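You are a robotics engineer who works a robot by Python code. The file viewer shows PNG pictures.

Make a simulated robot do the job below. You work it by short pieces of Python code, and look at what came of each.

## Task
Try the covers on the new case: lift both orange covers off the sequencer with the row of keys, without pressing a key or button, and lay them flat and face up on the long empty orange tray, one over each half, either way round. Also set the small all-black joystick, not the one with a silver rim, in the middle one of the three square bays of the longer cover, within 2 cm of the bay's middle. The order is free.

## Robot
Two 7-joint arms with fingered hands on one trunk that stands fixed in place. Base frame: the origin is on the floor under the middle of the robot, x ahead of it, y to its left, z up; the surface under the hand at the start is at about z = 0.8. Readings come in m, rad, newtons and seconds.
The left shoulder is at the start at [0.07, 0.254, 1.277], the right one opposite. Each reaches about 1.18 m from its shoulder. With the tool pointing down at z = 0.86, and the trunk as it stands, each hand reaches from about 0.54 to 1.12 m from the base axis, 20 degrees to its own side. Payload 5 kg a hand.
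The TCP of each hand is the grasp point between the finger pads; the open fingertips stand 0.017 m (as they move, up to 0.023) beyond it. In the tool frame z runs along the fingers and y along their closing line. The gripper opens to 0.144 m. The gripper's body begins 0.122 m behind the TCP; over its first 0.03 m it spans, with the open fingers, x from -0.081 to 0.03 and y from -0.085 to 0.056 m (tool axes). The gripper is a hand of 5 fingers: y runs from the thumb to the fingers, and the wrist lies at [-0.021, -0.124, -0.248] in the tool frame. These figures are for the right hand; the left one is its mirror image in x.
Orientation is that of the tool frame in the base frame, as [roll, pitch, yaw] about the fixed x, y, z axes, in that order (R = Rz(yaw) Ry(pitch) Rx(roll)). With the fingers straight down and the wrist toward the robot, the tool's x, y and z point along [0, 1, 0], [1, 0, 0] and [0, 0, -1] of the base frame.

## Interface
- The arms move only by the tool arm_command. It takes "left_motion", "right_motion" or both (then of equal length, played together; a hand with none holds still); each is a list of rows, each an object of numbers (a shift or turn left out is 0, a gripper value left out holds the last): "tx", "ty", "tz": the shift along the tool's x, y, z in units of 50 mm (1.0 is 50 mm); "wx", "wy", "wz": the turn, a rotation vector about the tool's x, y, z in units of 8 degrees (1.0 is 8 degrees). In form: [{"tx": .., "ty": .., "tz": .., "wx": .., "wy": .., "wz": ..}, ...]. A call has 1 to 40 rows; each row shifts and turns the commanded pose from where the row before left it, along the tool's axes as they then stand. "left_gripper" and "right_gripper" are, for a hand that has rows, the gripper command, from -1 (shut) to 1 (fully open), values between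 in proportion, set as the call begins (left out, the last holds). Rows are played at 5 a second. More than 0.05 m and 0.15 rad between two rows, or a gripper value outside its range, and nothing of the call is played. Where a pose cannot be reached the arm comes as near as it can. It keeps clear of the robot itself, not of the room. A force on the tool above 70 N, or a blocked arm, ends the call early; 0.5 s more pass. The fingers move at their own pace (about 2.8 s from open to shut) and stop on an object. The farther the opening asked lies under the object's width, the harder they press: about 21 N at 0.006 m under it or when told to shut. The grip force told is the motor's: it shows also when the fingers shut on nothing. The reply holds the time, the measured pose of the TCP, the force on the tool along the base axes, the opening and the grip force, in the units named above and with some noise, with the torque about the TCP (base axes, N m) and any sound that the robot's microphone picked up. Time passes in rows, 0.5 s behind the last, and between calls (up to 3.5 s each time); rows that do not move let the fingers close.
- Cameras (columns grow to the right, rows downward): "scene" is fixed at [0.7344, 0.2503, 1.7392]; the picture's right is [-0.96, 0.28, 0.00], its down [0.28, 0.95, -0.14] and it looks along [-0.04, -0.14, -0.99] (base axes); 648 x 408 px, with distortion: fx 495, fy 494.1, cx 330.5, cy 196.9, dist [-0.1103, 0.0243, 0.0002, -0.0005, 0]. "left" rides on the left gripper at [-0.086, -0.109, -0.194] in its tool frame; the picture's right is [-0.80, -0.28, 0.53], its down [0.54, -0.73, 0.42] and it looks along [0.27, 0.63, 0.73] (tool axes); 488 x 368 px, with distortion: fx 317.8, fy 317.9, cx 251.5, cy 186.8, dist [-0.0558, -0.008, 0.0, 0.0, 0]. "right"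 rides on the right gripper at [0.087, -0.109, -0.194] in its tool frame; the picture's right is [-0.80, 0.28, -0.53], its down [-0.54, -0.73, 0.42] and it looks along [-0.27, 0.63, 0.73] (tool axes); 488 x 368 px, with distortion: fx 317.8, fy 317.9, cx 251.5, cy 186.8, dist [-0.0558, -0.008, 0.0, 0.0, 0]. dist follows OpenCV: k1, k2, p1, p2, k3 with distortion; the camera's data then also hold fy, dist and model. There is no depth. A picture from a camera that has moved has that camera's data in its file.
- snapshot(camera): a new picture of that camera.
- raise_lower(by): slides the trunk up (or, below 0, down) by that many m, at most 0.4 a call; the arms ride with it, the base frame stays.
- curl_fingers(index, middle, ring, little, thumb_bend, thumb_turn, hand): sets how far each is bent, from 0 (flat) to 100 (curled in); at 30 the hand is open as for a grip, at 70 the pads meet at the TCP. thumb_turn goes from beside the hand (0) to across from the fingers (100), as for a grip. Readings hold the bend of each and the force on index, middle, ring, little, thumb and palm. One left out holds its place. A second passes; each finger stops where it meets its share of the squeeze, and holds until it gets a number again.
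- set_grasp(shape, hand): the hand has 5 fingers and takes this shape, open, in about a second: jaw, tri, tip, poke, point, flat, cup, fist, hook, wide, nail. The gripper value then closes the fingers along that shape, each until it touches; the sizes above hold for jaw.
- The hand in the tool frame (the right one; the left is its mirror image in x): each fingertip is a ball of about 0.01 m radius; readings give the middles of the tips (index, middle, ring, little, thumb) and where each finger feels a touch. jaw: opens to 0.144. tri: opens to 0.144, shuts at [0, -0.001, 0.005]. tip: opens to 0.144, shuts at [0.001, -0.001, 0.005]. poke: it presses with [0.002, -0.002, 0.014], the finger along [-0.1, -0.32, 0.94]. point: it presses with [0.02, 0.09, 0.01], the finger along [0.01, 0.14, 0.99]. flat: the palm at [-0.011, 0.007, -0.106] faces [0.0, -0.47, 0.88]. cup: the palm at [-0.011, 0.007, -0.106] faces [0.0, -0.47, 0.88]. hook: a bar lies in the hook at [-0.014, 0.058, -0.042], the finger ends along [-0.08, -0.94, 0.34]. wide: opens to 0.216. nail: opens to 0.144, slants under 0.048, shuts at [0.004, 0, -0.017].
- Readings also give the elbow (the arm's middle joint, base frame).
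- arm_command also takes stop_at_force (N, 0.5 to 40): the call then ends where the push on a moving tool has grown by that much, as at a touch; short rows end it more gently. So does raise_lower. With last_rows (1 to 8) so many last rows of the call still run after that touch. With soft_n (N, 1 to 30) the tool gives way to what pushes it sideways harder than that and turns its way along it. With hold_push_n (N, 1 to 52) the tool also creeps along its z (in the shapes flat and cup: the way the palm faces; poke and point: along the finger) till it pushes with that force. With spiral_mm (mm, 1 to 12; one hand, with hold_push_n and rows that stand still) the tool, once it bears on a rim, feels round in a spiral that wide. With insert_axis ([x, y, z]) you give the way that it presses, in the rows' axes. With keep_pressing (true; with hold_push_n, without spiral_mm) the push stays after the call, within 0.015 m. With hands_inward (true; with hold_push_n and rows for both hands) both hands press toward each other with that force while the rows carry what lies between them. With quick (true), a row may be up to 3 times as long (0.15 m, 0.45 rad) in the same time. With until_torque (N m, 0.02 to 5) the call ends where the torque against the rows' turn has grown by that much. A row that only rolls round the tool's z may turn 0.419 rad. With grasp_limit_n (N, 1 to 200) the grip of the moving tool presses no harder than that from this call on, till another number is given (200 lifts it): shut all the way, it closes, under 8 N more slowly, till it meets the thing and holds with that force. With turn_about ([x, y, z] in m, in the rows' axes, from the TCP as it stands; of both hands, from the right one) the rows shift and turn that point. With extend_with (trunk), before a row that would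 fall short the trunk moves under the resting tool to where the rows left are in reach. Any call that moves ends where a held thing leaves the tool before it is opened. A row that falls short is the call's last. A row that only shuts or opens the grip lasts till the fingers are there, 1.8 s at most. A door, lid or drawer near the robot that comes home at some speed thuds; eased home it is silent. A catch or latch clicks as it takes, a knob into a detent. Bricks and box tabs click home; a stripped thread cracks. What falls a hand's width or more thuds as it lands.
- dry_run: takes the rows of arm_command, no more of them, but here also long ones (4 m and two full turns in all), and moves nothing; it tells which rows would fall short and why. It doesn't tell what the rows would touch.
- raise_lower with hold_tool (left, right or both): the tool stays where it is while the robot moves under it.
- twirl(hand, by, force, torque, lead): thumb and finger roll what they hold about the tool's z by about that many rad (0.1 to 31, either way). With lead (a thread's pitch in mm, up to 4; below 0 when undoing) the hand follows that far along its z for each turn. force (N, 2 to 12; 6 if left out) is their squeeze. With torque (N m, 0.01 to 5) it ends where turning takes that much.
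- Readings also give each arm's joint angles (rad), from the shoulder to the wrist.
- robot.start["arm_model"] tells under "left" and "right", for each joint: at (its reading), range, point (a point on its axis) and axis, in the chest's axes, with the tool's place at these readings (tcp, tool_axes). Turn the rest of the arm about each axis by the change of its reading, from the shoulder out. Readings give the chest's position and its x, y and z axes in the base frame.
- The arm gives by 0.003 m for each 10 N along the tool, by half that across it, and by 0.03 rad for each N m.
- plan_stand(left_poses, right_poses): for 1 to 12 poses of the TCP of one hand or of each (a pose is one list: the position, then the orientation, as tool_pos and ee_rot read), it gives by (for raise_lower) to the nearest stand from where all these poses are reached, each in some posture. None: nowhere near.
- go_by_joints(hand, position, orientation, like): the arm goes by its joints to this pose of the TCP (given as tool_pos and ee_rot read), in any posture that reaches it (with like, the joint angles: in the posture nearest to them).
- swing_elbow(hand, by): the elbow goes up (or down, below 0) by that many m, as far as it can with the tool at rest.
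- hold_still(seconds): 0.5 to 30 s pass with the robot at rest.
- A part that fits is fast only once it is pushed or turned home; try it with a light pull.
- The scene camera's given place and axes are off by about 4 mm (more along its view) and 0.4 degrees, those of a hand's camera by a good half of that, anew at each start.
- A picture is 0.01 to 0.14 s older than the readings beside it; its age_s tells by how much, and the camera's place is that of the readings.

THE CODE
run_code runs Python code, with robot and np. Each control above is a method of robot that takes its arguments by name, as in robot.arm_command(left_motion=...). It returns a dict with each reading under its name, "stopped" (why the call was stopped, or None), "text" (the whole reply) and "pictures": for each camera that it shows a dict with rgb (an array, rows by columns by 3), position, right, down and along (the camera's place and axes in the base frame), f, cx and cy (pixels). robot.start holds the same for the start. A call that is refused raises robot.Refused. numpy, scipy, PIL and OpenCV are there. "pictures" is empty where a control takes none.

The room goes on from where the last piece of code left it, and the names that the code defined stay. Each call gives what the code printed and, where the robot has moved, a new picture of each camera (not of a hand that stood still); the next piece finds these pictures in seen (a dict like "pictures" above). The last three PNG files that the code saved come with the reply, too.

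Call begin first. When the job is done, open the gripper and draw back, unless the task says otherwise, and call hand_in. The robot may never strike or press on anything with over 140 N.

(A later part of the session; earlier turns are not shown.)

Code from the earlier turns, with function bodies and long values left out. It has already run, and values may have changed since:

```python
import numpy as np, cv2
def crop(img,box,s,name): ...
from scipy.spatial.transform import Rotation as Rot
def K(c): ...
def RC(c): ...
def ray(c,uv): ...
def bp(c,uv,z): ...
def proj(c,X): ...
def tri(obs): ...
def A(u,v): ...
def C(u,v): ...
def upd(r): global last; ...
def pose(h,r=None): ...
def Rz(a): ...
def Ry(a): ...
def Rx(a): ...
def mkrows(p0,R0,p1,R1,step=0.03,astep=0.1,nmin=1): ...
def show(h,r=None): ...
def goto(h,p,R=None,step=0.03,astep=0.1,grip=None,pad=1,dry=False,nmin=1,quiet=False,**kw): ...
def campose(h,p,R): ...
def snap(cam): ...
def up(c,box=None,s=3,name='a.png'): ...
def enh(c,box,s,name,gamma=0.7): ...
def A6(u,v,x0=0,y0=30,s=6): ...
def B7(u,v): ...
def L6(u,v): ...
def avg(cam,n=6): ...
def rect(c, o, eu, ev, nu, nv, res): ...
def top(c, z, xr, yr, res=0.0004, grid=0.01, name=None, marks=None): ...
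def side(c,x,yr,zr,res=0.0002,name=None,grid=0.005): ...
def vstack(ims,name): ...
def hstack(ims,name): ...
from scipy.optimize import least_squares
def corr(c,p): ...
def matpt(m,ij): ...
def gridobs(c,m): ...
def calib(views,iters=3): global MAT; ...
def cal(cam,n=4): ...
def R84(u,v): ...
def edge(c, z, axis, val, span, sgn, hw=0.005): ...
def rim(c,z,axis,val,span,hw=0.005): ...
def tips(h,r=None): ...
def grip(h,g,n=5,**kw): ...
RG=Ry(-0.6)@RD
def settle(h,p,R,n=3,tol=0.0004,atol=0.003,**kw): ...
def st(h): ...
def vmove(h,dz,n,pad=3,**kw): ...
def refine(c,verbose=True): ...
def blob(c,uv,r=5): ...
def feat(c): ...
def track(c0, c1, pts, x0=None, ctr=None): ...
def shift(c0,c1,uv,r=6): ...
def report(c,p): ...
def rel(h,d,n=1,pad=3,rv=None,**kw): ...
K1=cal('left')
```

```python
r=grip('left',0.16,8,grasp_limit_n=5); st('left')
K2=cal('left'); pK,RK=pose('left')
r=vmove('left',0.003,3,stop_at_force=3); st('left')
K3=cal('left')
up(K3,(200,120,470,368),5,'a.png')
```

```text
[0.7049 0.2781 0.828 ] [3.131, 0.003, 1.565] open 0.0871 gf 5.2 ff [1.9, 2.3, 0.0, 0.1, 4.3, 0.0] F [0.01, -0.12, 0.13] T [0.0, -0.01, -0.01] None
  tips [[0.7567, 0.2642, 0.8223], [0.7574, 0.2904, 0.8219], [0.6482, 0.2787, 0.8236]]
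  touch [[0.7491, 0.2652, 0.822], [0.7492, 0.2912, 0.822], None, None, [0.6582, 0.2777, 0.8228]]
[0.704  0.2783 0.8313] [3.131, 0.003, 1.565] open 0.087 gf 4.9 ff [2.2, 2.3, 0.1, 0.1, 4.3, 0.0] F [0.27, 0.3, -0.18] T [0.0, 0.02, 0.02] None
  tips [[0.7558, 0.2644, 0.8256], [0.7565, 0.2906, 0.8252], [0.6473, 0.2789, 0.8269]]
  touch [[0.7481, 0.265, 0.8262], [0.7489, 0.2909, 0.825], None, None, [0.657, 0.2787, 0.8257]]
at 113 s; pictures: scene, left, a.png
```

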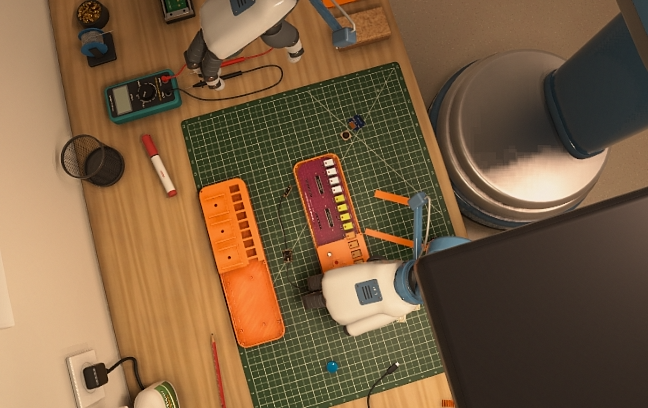

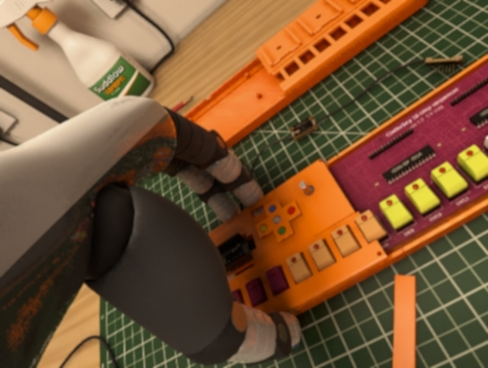

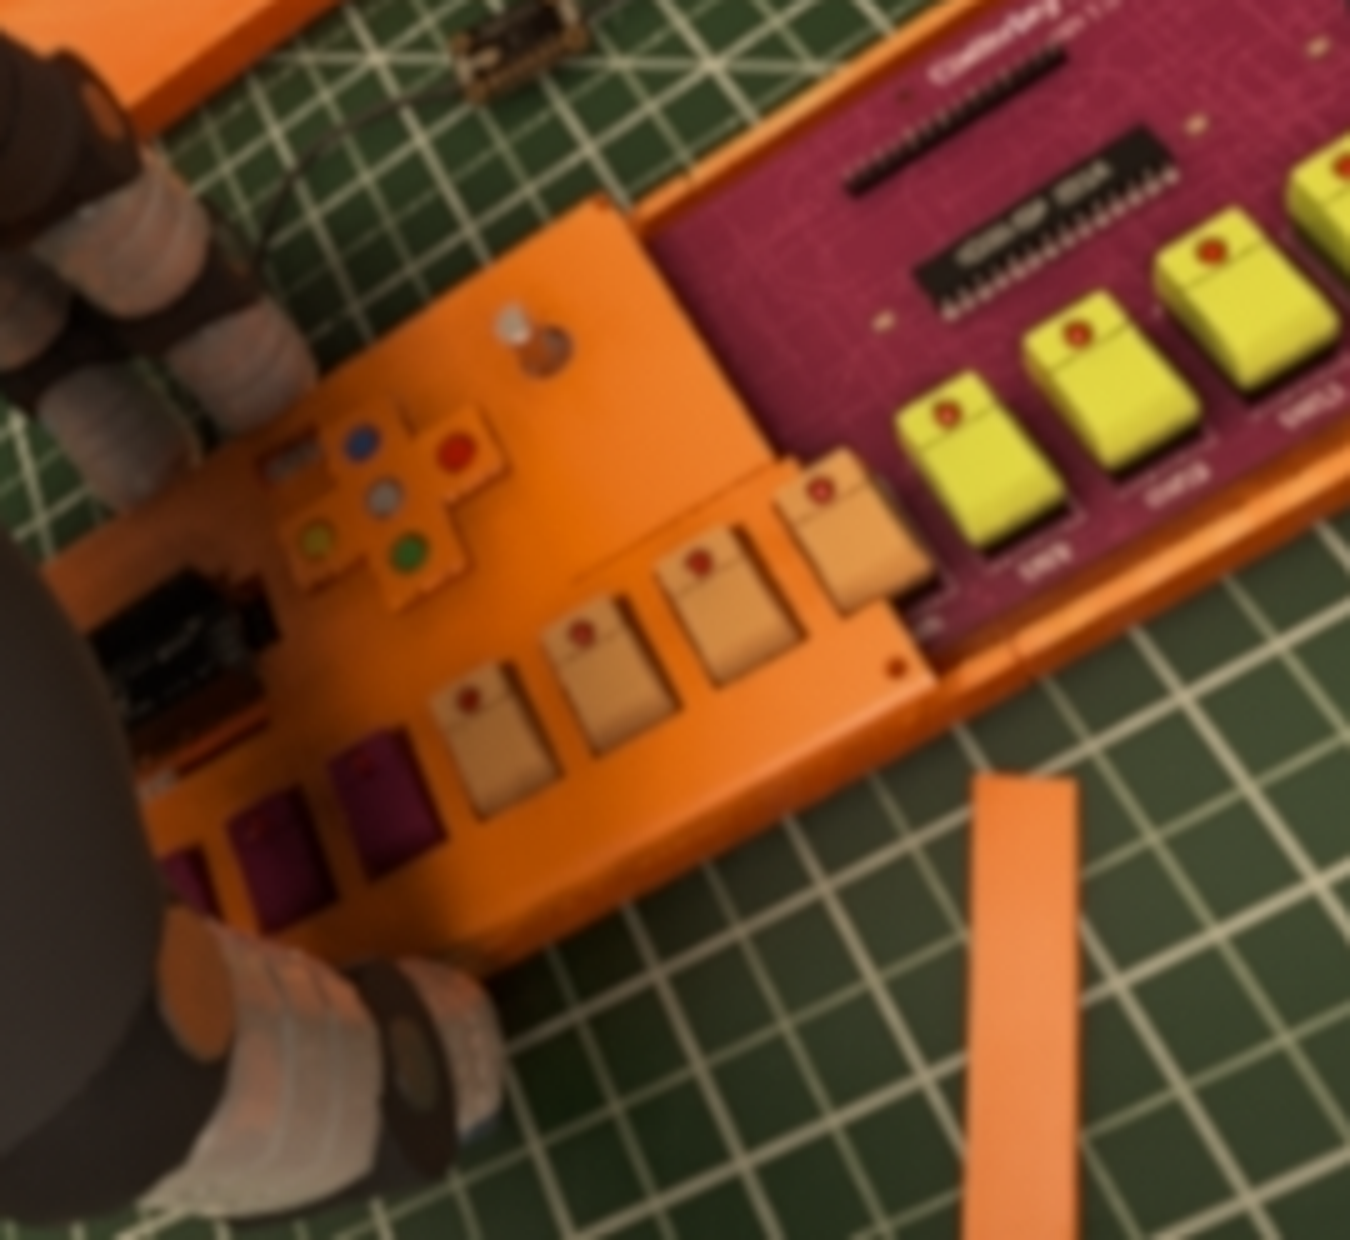

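```python
r=rel('left',[0.0004,0,0.009],7,pad=2,stop_at_force=2.5); st('left')
K4=cal('left')
up(K4,(200,120,470,368),5,'a.png')
if r['stopped'] is None and r['left_mean force'][2]>-1.2:
    r=vmove('left',0.012,8,pad=2,stop_at_force=2.5); st('left')
    K5=cal('left');up(K5,(200,120,470,368),5,'b.png')
```

```text
[0.7047 0.2781 0.8409] [3.131, 0.003, 1.565] open 0.087 gf 5.2 ff [2.1, 2.3, 0.0, 0.0, 4.4, 0.0] F [-0.21, 0.37, -0.39] T [-0.03, -0.02, 0.02] None
  tips [[0.7565, 0.2642, 0.8352], [0.7572, 0.2904, 0.8348], [0.648, 0.2787, 0.8365]]
  touch [[0.7492, 0.2646, 0.8354], [0.749, 0.2904, 0.8351], None, None, [0.658, 0.2782, 0.8354]]
[0.7049 0.2782 0.8536] [3.131, 0.003, 1.565] open 0.087 gf 4.3 ff [2.1, 2.3, 0.1, 0.1, 4.3, 0.0] F [-0.42, -0.03, -0.54] T [0.0, -0.02, 0.03] None
  tips [[0.7567, 0.2643, 0.8479], [0.7574, 0.2905, 0.8475], [0.6482, 0.2788, 0.8492]]
  touch [[0.7488, 0.2654, 0.8479], [0.7484, 0.2905, 0.8479], None, None, [0.6575, 0.2786, 0.8485]]
at 117 s; pictures: scene, left, a.png, b.png
```

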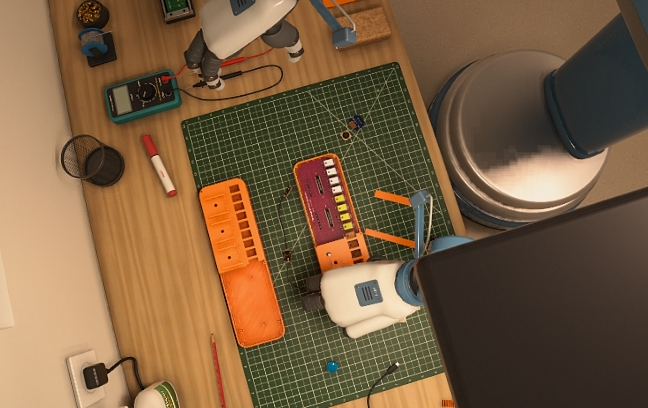

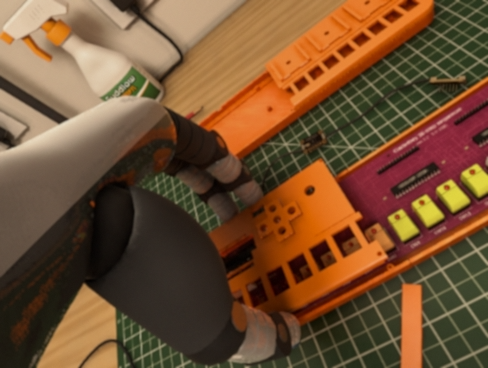

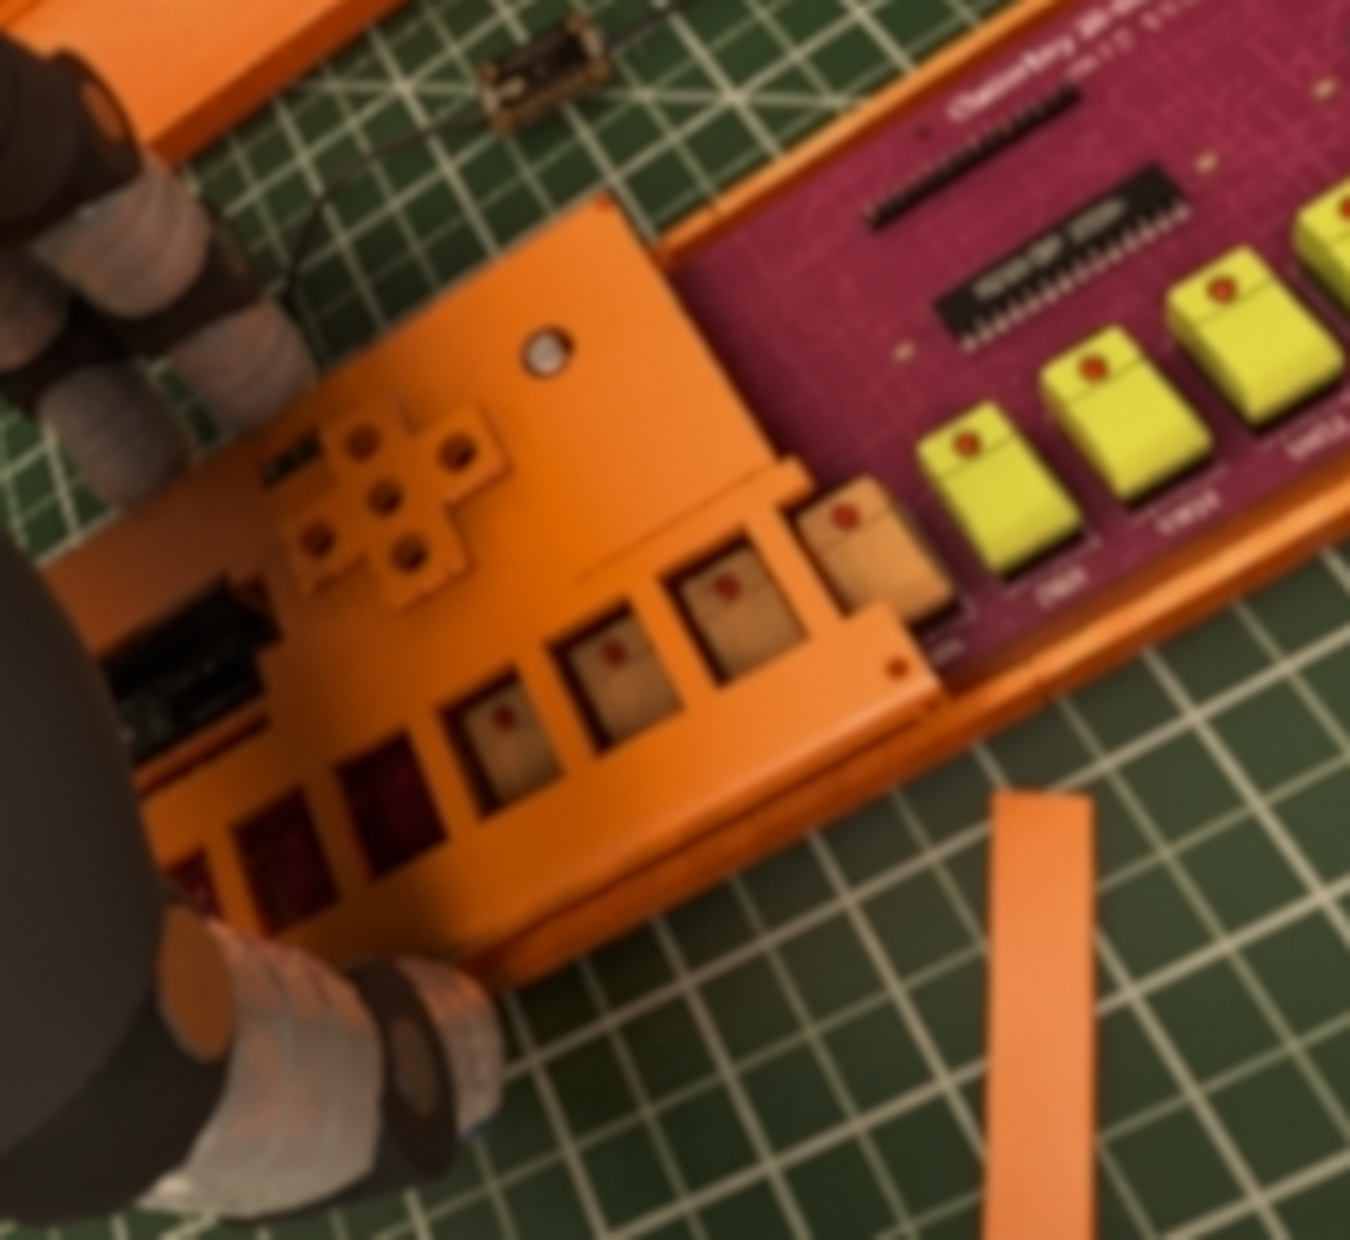

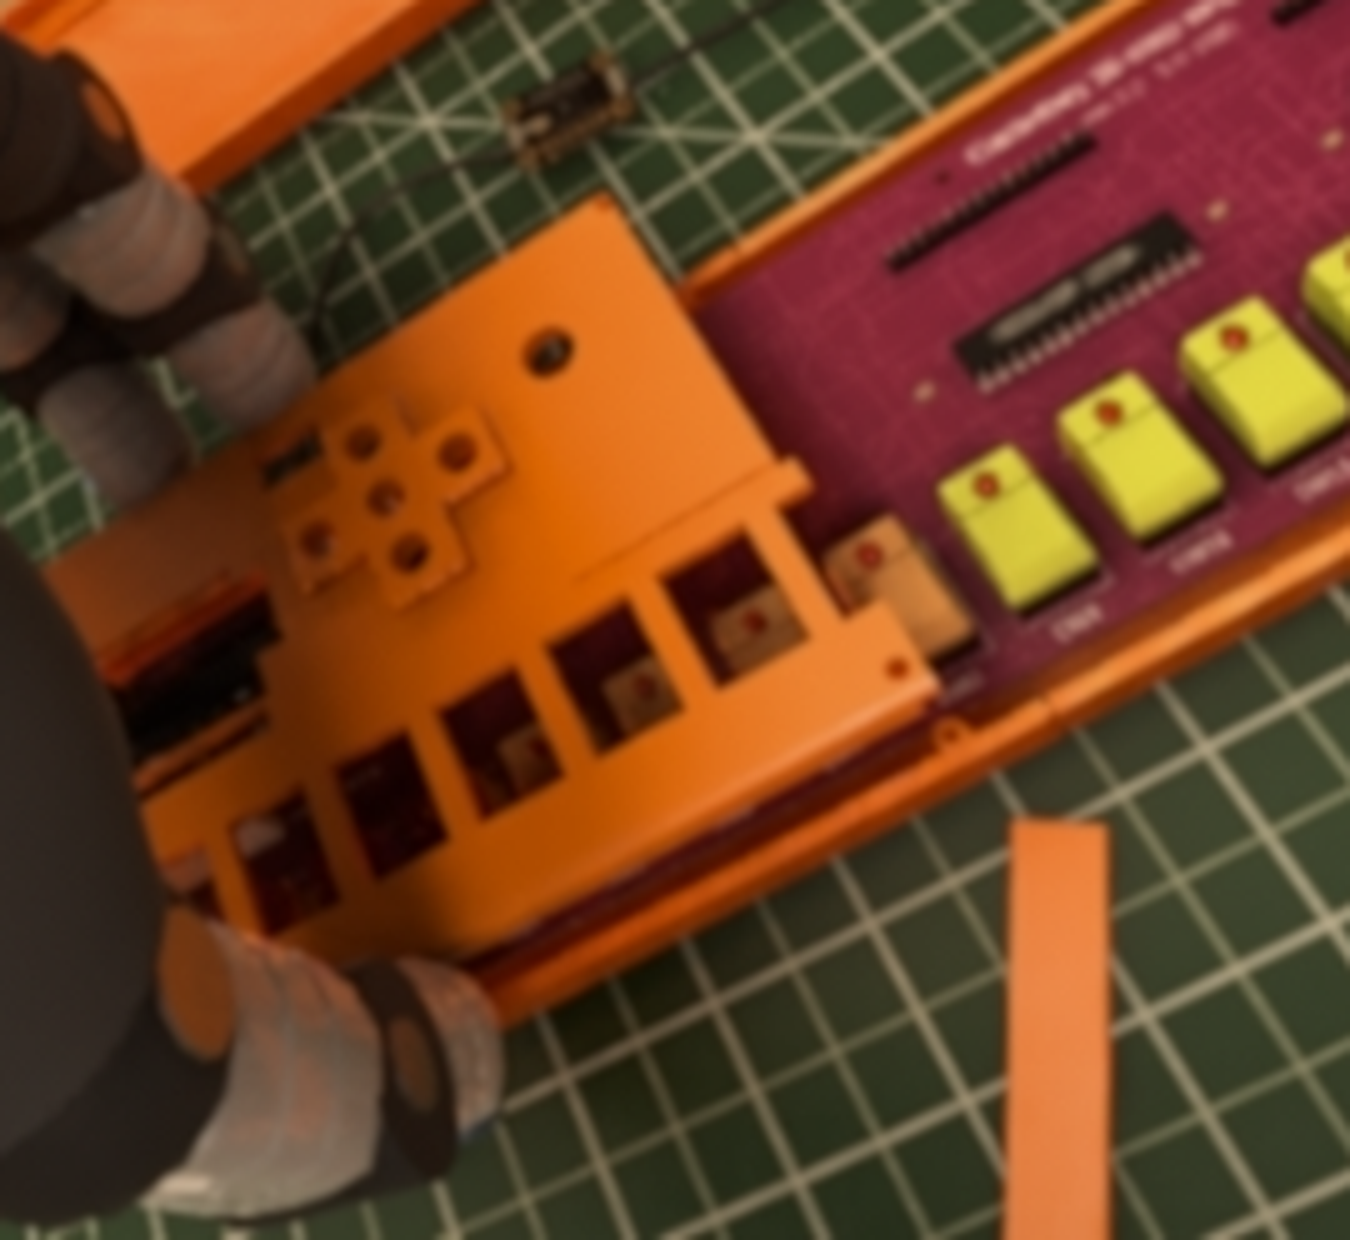

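```python
r=vmove('left',0.03,8,pad=1); st('left')
tK=pK+[0.1863,-0.0006,0]
goto('left',tK+[0,0.001,0.055],RK,step=0.015,pad=2)
goto('left',tK+[0,0.001,0.012],RK,step=0.007,pad=4,stop_at_force=3); st('left')
K6=cal('left');up(K6,(200,120,470,368),5,'a.png')
for uv in [(379.3,253.2),(320.5,161),(280,242),(300,212),(340,255)]:
    print(uv,shift(K2,K6,uv,4),shift(K5,K6,uv,4))
```

```text
[0.7035 0.2772 0.8821] [3.13, 0.003, 1.565] open 0.0872 gf 4.7 ff [2.2, 2.4, 0.0, 0.0, 4.5, 0.0] F [-0.42, -0.03, -0.54] T [0.0, 0.02, 0.01] None
  tips [[0.7556, 0.2647, 0.8764], [0.7557, 0.2902, 0.8777], [0.6479, 0.2765, 0.8773]]
  touch [[0.7477, 0.2652, 0.8766], [0.7479, 0.2904, 0.8773], None, None, [0.6566, 0.2774, 0.8765]]
left pos [0.8917 0.2805 0.8828] rot [3.131 0.003 1.565] F [0.6, 0.4, -0.7] T [0.02, 0.02, 0.03] open 0.0872 gf 5.4 ff [2.1, 2.6, 0.0, 0.0, 4.5, 0.0] stop None t 122.5
   > left_touch: [[-0.0119, 0.0438, 0.0061], [0.0135, 0.0441, 0.0051], -, -, [0.0003, -0.0477, 0.004]]
left pos [0.8904 0.2779 0.8406] rot [3.131 0.003 1.565] F [-0.1, 1.2, 0.3] T [0.05, 0.0, 0.03] open 0.0872 gf 4.9 ff [2.2, 2.4, 0.0, 0.1, 4.4, 0.1] stop None t 125.1
   > left_touch: [[-0.0117, 0.044, 0.0067], [0.013, 0.0446, 0.0041], -, -, [-0.0001, -0.0473, 0.0037]]
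[0.8904 0.2779 0.8406] [3.131, 0.003, 1.565] open 0.0872 gf 4.9 ff [2.2, 2.4, 0.0, 0.1, 4.4, 0.1] F [0.23, 0.06, -0.47] T [0.05, 0.0, 0.03] None
  tips [[0.9425, 0.2654, 0.8349], [0.9426, 0.2909, 0.8361], [0.8343, 0.278, 0.8356]]
  touch [[0.9344, 0.2659, 0.8344], [0.9351, 0.2906, 0.8369], None, None, [0.8431, 0.2781, 0.8364]]
(379.3, 253.2) (array([0.8516, 0.3986]), np.float64(0.9837659001350403)) (array([0.7445, 0.5677]), np.float64(0.9772207140922546))
(320.5, 161) (array([0.1202, 1.9295]), np.float64(0.709754228591919)) (array([1.1174, 1.5865]), np.float64(0.7139223217964172))
(280, 242) (array([1.2102, 0.3346]), np.float64(0.8695507049560547)) (array([0.8032, 0.3203]), np.float64(0.9352517127990723))
(300, 212) (array([1.0251, 0.9375]), np.float64(0.983916699886322)) (array([0.7886, 0.7475]), np.float64(0.9899646043777466))
(340, 255) (array([ 2.7008, -2.3031]), np.float64(0.8262967467308044)) (array([0.9167, 0.646 ]), np.float64(0.9882605075836182))
at 125 s; pictures: scene, left, a.png
```

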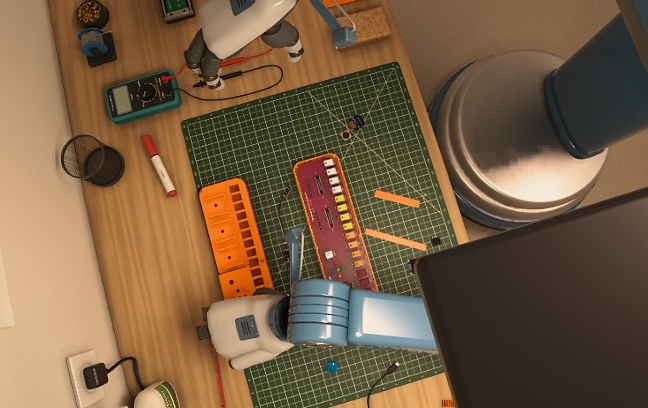

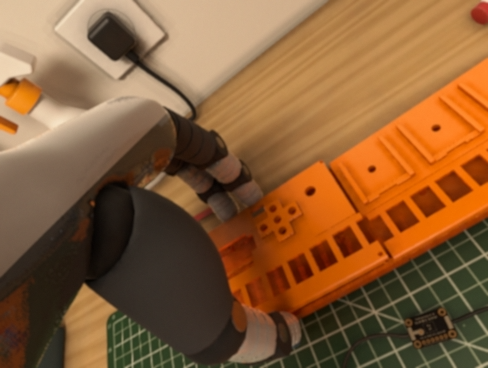

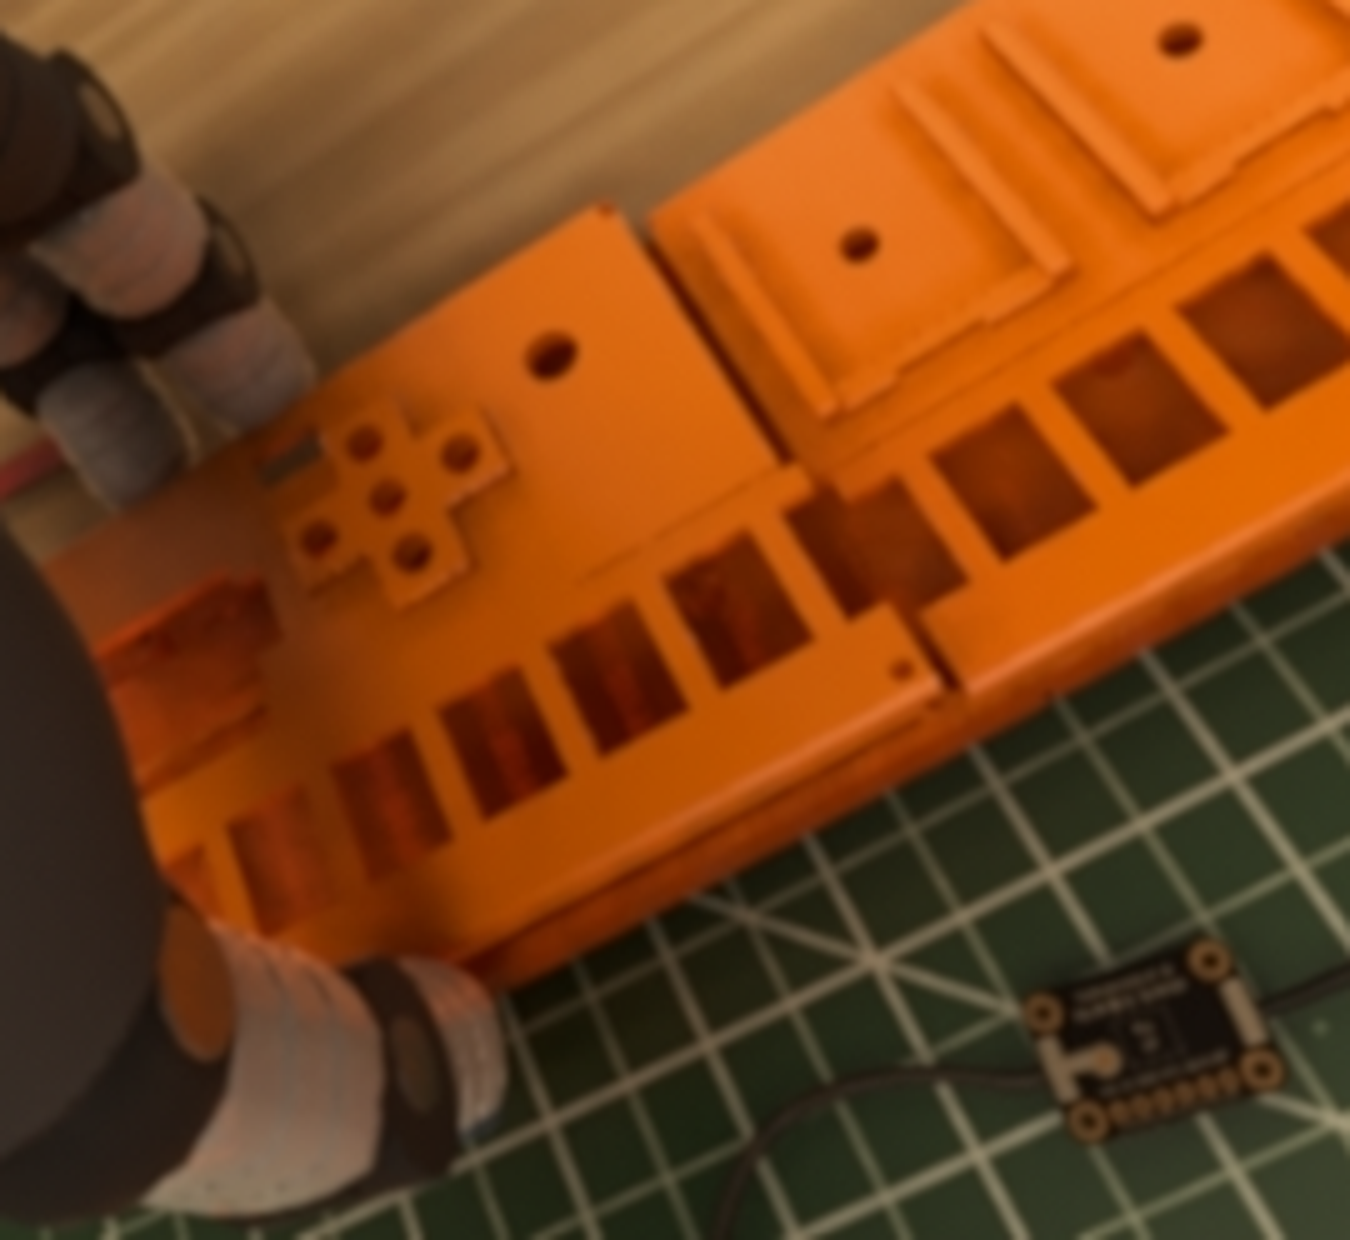

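```python
uvs=[(379.3,253.2),(309,190.5),(291,210.3),(272,208),(281.5,230.5),(263,227.5),(300,212),(280,242),(358,213),(344,256),(320,269.5),(297,283),(275,295)]
obs=[]
for uv in uvs:
    d,q=shift(K5,K6,uv,4); d2,q2=shift(K3,K5,uv,3); print(uv,d.round(2),round(q,2),d2.round(2),round(q2,2))
    if q>0.9: obs.append((uv,d))
P0=bp(K2,[o[0] for o in obs],0.8265); D=np.array([o[1] for o in obs])
ctr=np.array([0.7043,0.278,0.8225])
def f(x):
    P1=(P0-ctr)@Rot.from_rotvec(x[3:]).as_matrix().T+ctr+x[:3]
    return np.r_[((proj(K2,P1)-proj(K2,P0)-D)/0.15).ravel(),x/np.array([.0006,.0004,.0005,.03,.005,.005])]
s=least_squares(f,np.zeros(6),x_scale=.001,loss='soft_l1');print(s.x*1000,np.sqrt(np.mean(s.fun**2)))
print('K2 screw',bp(K2,blob(K2,(378.5,253),2),0.826), 'K3',blob(K3,(378.5,253),2),'K5',blob(K5,(379,253),2),'K2',blob(K2,(378.5,253),2),'K6',blob(K6,(380,253.5),2))
print('bays in K6',bp(K6,[blob(K6,(371.3,168.6),5),blob(K6,(435.6,127.6),5)],0.8258))
```

```text
(379.3, 253.2) [0.74 0.57] 0.98 [ 0.13 -0.08] 0.99
(309, 190.5) [0.56 0.72] 0.95 [-0.08 -1.09] 0.58
(291, 210.3) [0.68 0.21] 0.99 [0.18 0.32] 0.86
(272, 208) [0.22 0.11] 0.99 [0.29 0.26] 0.97
(281.5, 230.5) [0.54 0.05] 1.0 [0.44 0.69] 0.88
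(263, 227.5) [ 0.7  -0.11] 0.92 [-2.57  3.95] 0.74
(300, 212) [0.79 0.75] 0.99 [0.32 0.06] 0.99
(280, 242) [0.8  0.32] 0.94 [ 0.99 -0.37] 0.98
(358, 213) [0.37 1.82] 0.89 [0.34 0.47] 0.95
(344, 256) [1.   0.28] 0.94 [ 1.12 -1.43] 0.84
(320, 269.5) [0.22 0.61] 0.98 [ 2.46 -2.5 ] 0.77
(297, 283) [ 0.58 -0.01] 0.98 [ 1.07 -1.39] 0.92
(275, 295) [-0.75  1.  ] 0.96 [ 1.16 -0.6 ] 0.96
[-0.1024 -0.1072 -0.0141 16.3777  1.023  -0.3805] 2.112493524836824
K2 screw [0.6615 0.2016 0.826 ] K3 [378.9335 253.3126] K5 [379.0049 253.1281] K2 [379.0649 253.3639] K6 [380.1774 253.6613]
bays in K6 [[0.9087 0.1729 0.8258]
 [0.9086 0.1217 0.8258]]
at 125 s; pictures: none, as the robot has not moved
```

```python
r=rel('left',[0.0008,0.0008,-0.008],5,pad=4,rv=[-0.016,0,0],stop_at_force=3); st('left')
def report2(c,p):
    dz=p[2]-pK[2]
    print('dz',dz)
    print('short near',[edge(c,0.826+dz,0,0.845,s,-1,0.004) for s in ((0.205,0.225),(0.24,0.26))],'far',[edge(c,0.827+dz,0,0.935,s,1) for s in ((0.205,0.225),(0.23,0.25))])
    print('long near',[edge(c,0.8255,0,0.845,s,-1,0.004) for s in ((0.17,0.19),(0.14,0.16))],'far',[edge(c,0.8265,0,0.935,s,1) for s in ((0.17,0.19),(0.14,0.16))])
    b=bp(c,[blob(c,proj(c,[0.9093,y,0.8262]),6) for y in (0.174,0.1228)],0.8262)
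    sc=bp(c,blob(c,(380,253.5),2),0.826+dz)
    print('bays',b[:,:2].round(4).tolist(),'long shift',(b[0,:2]-[0.7231,0.1764]).round(4),'short shift',(sc[:2]-[0.6632,0.2014]).round(4))
K7=cal('left'); report2(K7,pose('left')[0])
top(K7,0.8265+pose('left')[0][2]-pK[2],(0.83,0.95),(0.12,0.32),0.00015,name='a.png')
top(K7,0.826,(0.83,0.95),(0.12,0.32),0.00015,name='b.png')
```

```text
[0.8915 0.2783 0.8322] [3.135, 0.01, 1.566] open 0.0871 gf 5.0 ff [2.2, 2.3, 0.1, 0.1, 4.5, 0.0] F [-0.14, -0.29, -0.43] T [-0.01, -0.01, -0.01] None
  tips [[0.9437, 0.2651, 0.827], [0.9437, 0.2913, 0.8274], [0.8354, 0.2783, 0.8274]]
  touch [[0.9353, 0.2646, 0.8261], [0.9363, 0.2911, 0.8273], None, None, [0.8446, 0.2791, 0.8281]]
dz 0.0042000000000000925
short near [np.float64(0.8442), np.float64(0.843)] far [np.float64(0.9327000000000001), np.float64(0.933)]
long near [np.float64(0.8442999999999999), np.float64(0.8442999999999999)] far [np.float64(0.9335), np.float64(0.9335)]
bays [[0.9077, 0.1741], [0.9076, 0.1232]] long shift [ 0.1846 -0.0023] short shift [0.1848 0.0007]
at 127 s; pictures: scene, left, a.png, b.png
```

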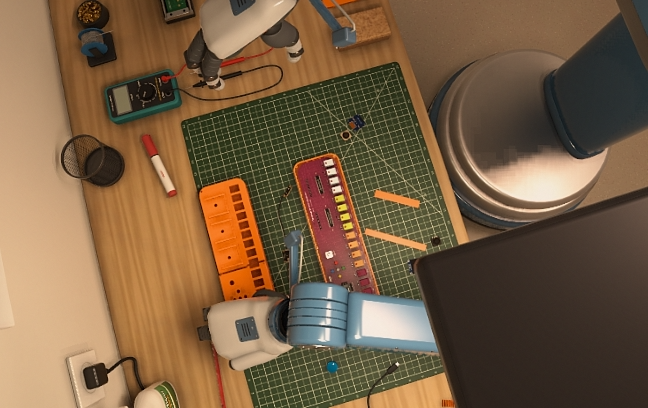

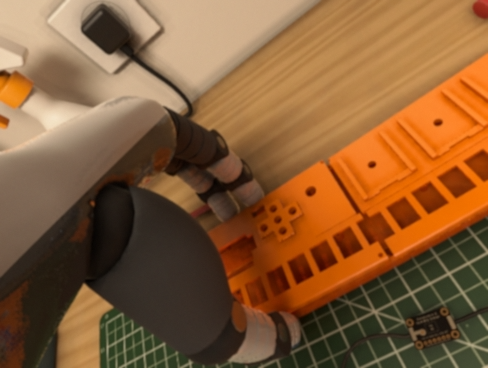

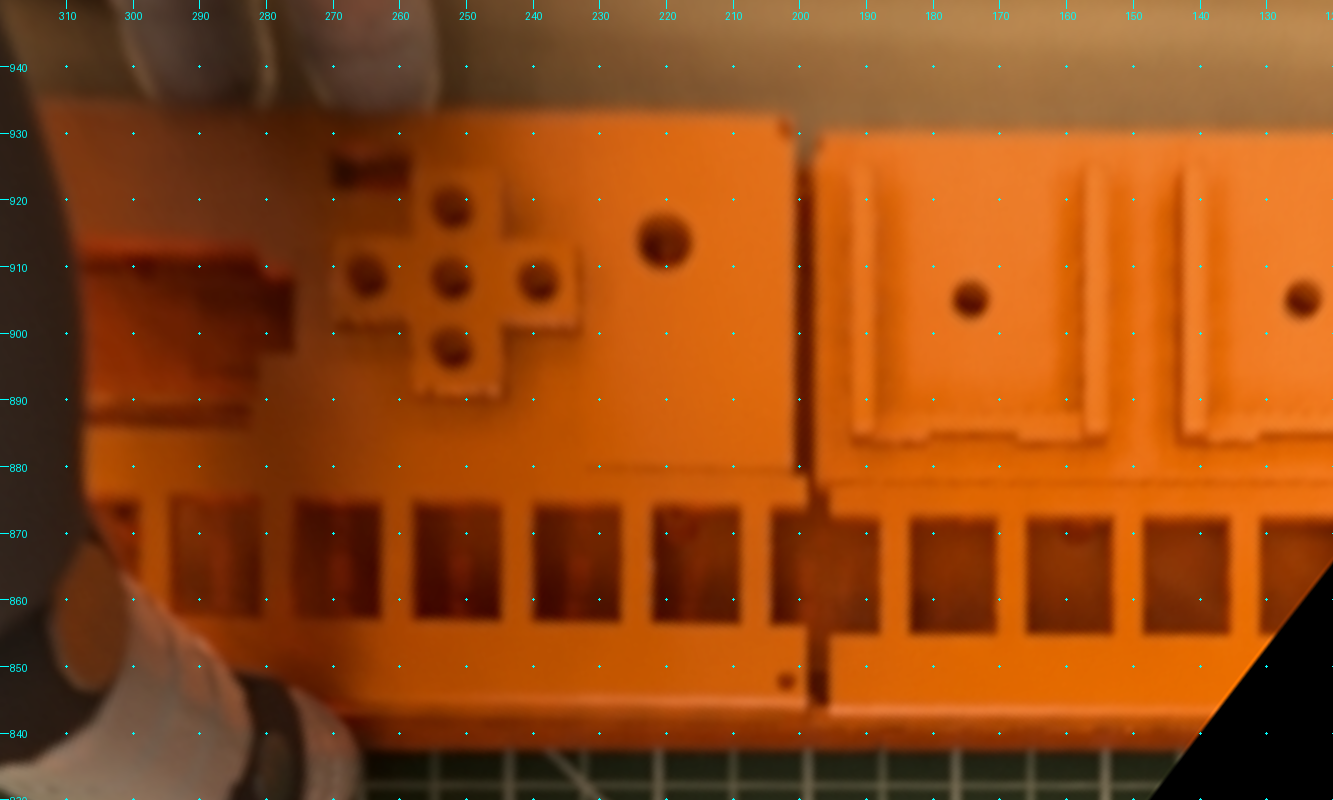

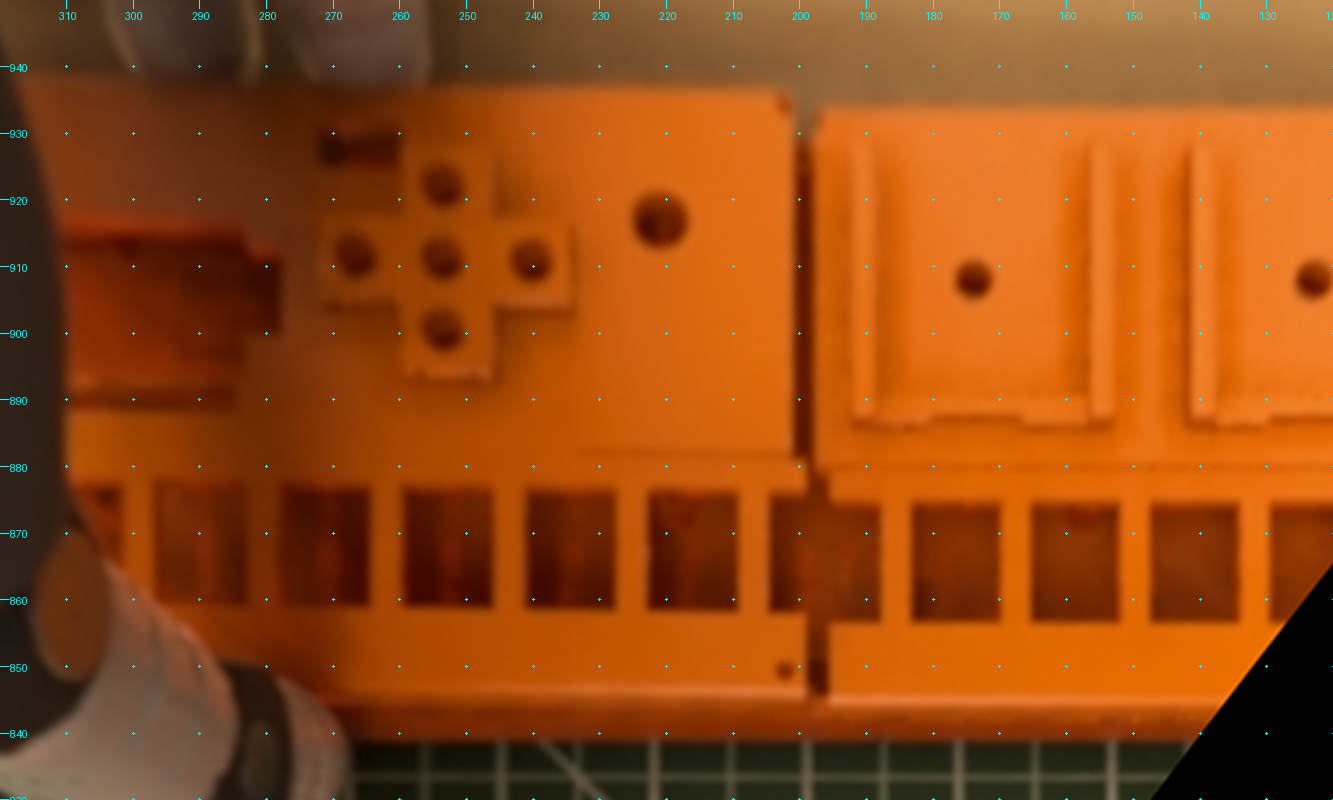

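```python
r=rel('left',[0.0,-0.0013,-0.0018],3,pad=4,rv=[-0.010,0,0.004],stop_at_force=3); st('left')
K8=cal('left'); report2(K8,pose('left')[0])
top(K8,0.8265+pose('left')[0][2]-pK[2],(0.83,0.95),(0.12,0.32),0.00015,name='a.png')
```

```text
[0.8919 0.2776 0.8293] [3.135, 0.027, 1.573] open 0.0871 gf 4.2 ff [2.2, 2.3, 0.0, 0.0, 4.5, 0.0] F [-0.03, -0.03, -0.25] T [-0.03, 0.01, -0.01] None
  tips [[0.9442, 0.2647, 0.8243], [0.944, 0.2909, 0.8243], [0.8358, 0.2771, 0.8245]]
  touch [[0.9367, 0.2646, 0.8237], [0.9361, 0.2907, 0.8243], None, None, [0.8453, 0.2769, 0.8257]]
dz 0.0013000000000000789
short near [np.float64(0.8447), np.float64(0.8444999999999999)] far [np.float64(0.9338000000000001), np.float64(0.9336000000000001)]
long near [np.float64(0.844), np.float64(0.8439)] far [np.float64(0.9331), np.float64(0.9331)]
bays [[0.9073, 0.1745], [0.9073, 0.1236]] long shift [ 0.1842 -0.0019] short shift [ 0.1855 -0.    ]
at 129 s; pictures: scene, a.png
```

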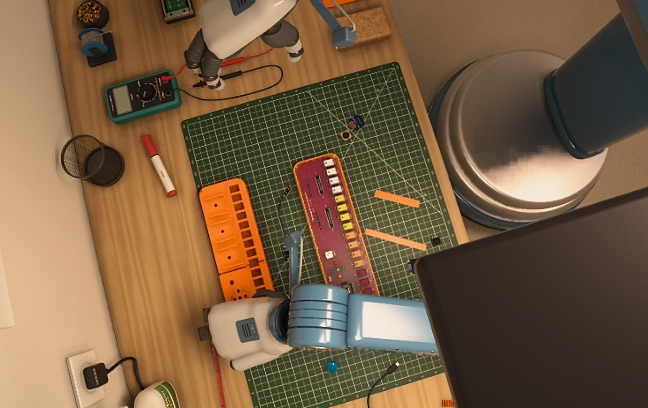

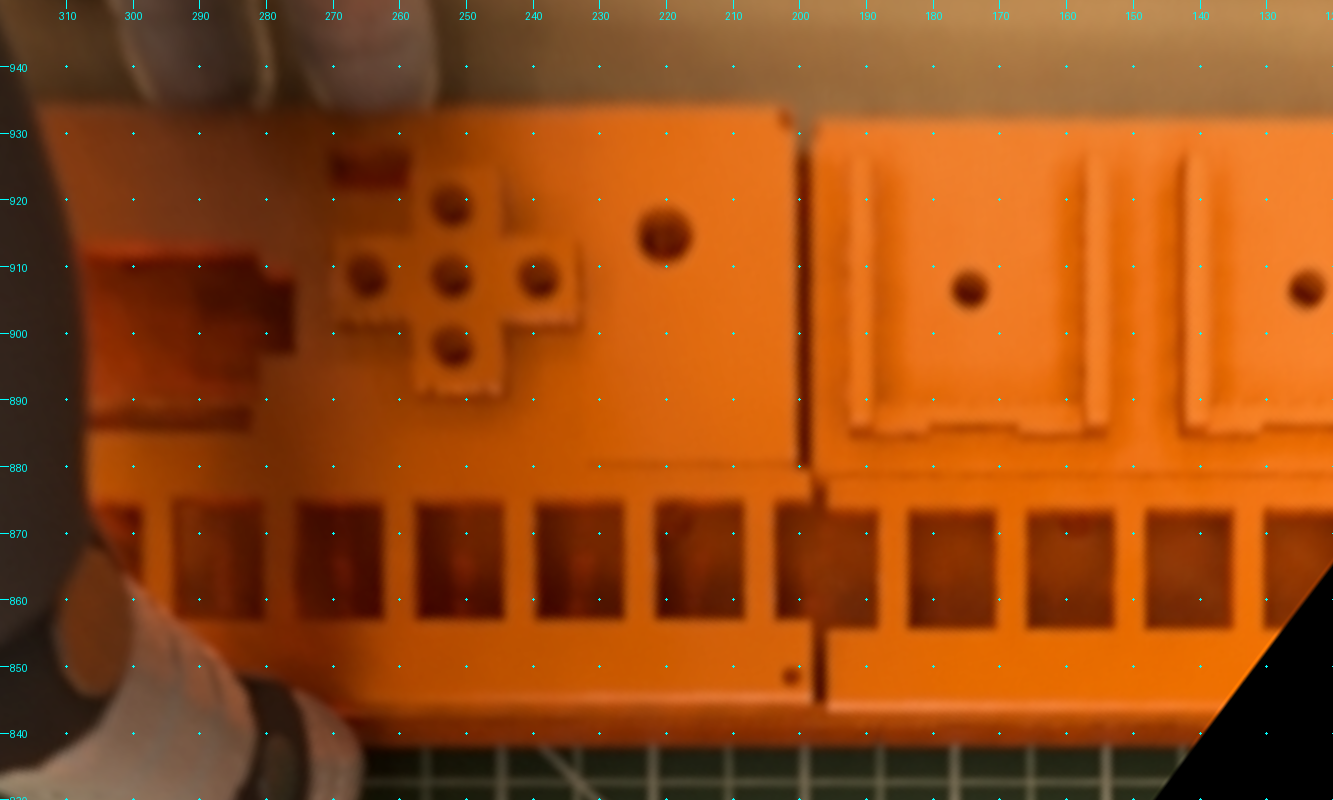

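```python
r=rel('left',[-0.0002,-0.0002,-0.0014],2,pad=5,stop_at_force=3); st('left')
if r['left_mean force'][2]<0.3:
    r=rel('left',[0,0,-0.0008],1,pad=5,stop_at_force=3); st('left')
K9=cal('left'); report2(K9,pose('left')[0])
top(K9,0.826,(0.83,0.95),(0.12,0.32),0.00015,name='a.png')
```

```text
[0.892  0.2784 0.8288] [3.135, 0.027, 1.573] open 0.0871 gf 5.0 ff [2.1, 2.3, 0.0, 0.0, 4.4, 0.1] F [0.09, -0.11, -0.51] T [-0.03, 0.01, -0.04] None
  tips [[0.9443, 0.2655, 0.8238], [0.9441, 0.2917, 0.8238], [0.8368, 0.2777, 0.8241]]
  touch [[0.9359, 0.2652, 0.8232], [0.9364, 0.2911, 0.8235], None, None, [0.8447, 0.2771, 0.8235]]
[0.8909 0.2775 0.8279] [3.135, 0.027, 1.573] open 0.0871 gf 4.4 ff [2.1, 2.3, 0.0, 0.0, 4.6, 0.0] F [0.13, 0.1, -0.4] T [-0.03, 0.02, 0.0] None
  tips [[0.9432, 0.2646, 0.8229], [0.943, 0.2908, 0.8229], [0.8357, 0.2768, 0.8232]]
  touch [[0.9355, 0.2647, 0.8227], [0.9352, 0.2911, 0.8228], None, None, [0.8437, 0.276, 0.8221]]
dz -9.999999999998899e-05
short near [np.float64(0.8442999999999999), np.float64(0.8437)] far [np.float64(0.9331), np.float64(0.9326000000000001)]
long near [np.float64(0.8436), np.float64(0.8436)] far [np.float64(0.9326000000000001), np.float64(0.9326000000000001)]
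bays [[0.9068, 0.1747], [0.9068, 0.124]] long shift [ 0.1837 -0.0017] short shift [ 0.1852 -0.0007]
at 132 s; pictures: scene, a.png
```

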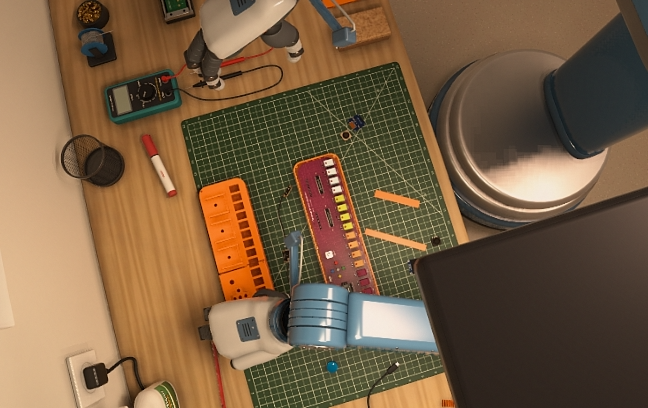

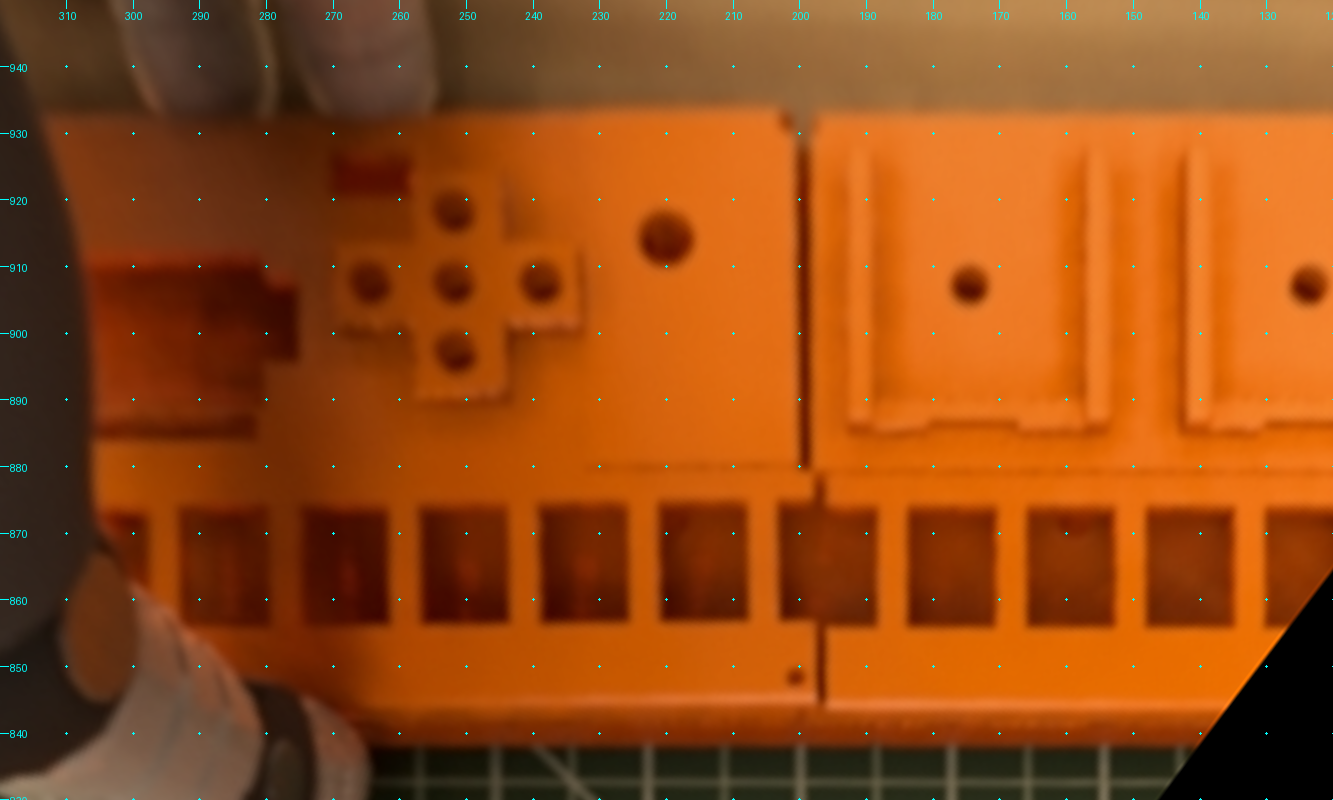

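```python
def sh(a,b):
    print([ (shift(a,b,uv,4)[0].round(2).tolist()) for uv in [(379.8,253.5),(309.5,190.8),(291.5,210.3),(281.5,230.5),(263.5,227.5)]])
sh(K6,K7);sh(K7,K8);sh(K8,K9)
r=rel('left',[0.0002,0.0002,-0.0008],1,pad=6,stop_at_force=3); st('left')
K10=cal('left'); report2(K10,pose('left')[0]); sh(K9,K10)
top(K10,0.826,(0.83,0.95),(0.12,0.32),0.00015,name='a.png')
```

```text
[[0.27, 1.05], [0.11, 0.37], [0.53, 0.18], [0.21, 0.09], [0.36, 0.36]]
[[-0.21, 0.06], [-0.18, 0.17], [-0.01, -0.0], [0.03, -0.01], [0.05, 0.03]]
[[-0.19, -1.5], [-0.59, -0.65], [-0.38, -0.42], [-0.19, -0.34], [-0.22, -0.17]]
[0.892  0.2779 0.8276] [3.135, 0.027, 1.573] open 0.0871 gf 4.4 ff [2.2, 2.3, 0.1, 0.0, 4.4, 0.1] F [0.04, -0.03, 0.12] T [0.03, -0.04, 0.02] None
  tips [[0.9443, 0.265, 0.8226], [0.9441, 0.2912, 0.8226], [0.8362, 0.2775, 0.8233]]
  touch [[0.9354, 0.2648, 0.8223], [0.9362, 0.2911, 0.8226], None, None, [0.8463, 0.2772, 0.8231]]
dz -0.00039999999999995595
short near [np.float64(0.8453999999999999), np.float64(0.8452)] far [np.float64(0.935), np.float64(0.9346000000000001)]
long near [np.float64(0.845), np.float64(0.845)] far [np.float64(0.9347000000000001), np.float64(0.9347000000000001)]
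bays [[0.9087, 0.1741], [0.9086, 0.1229]] long shift [ 0.1856 -0.0023] short shift [0.1862 0.0003]
[[-0.53, 1.23], [-0.04, 0.31], [-0.23, 0.25], [-0.36, 0.27], [-0.24, 0.11]]
at 133 s; pictures: scene, a.png
```

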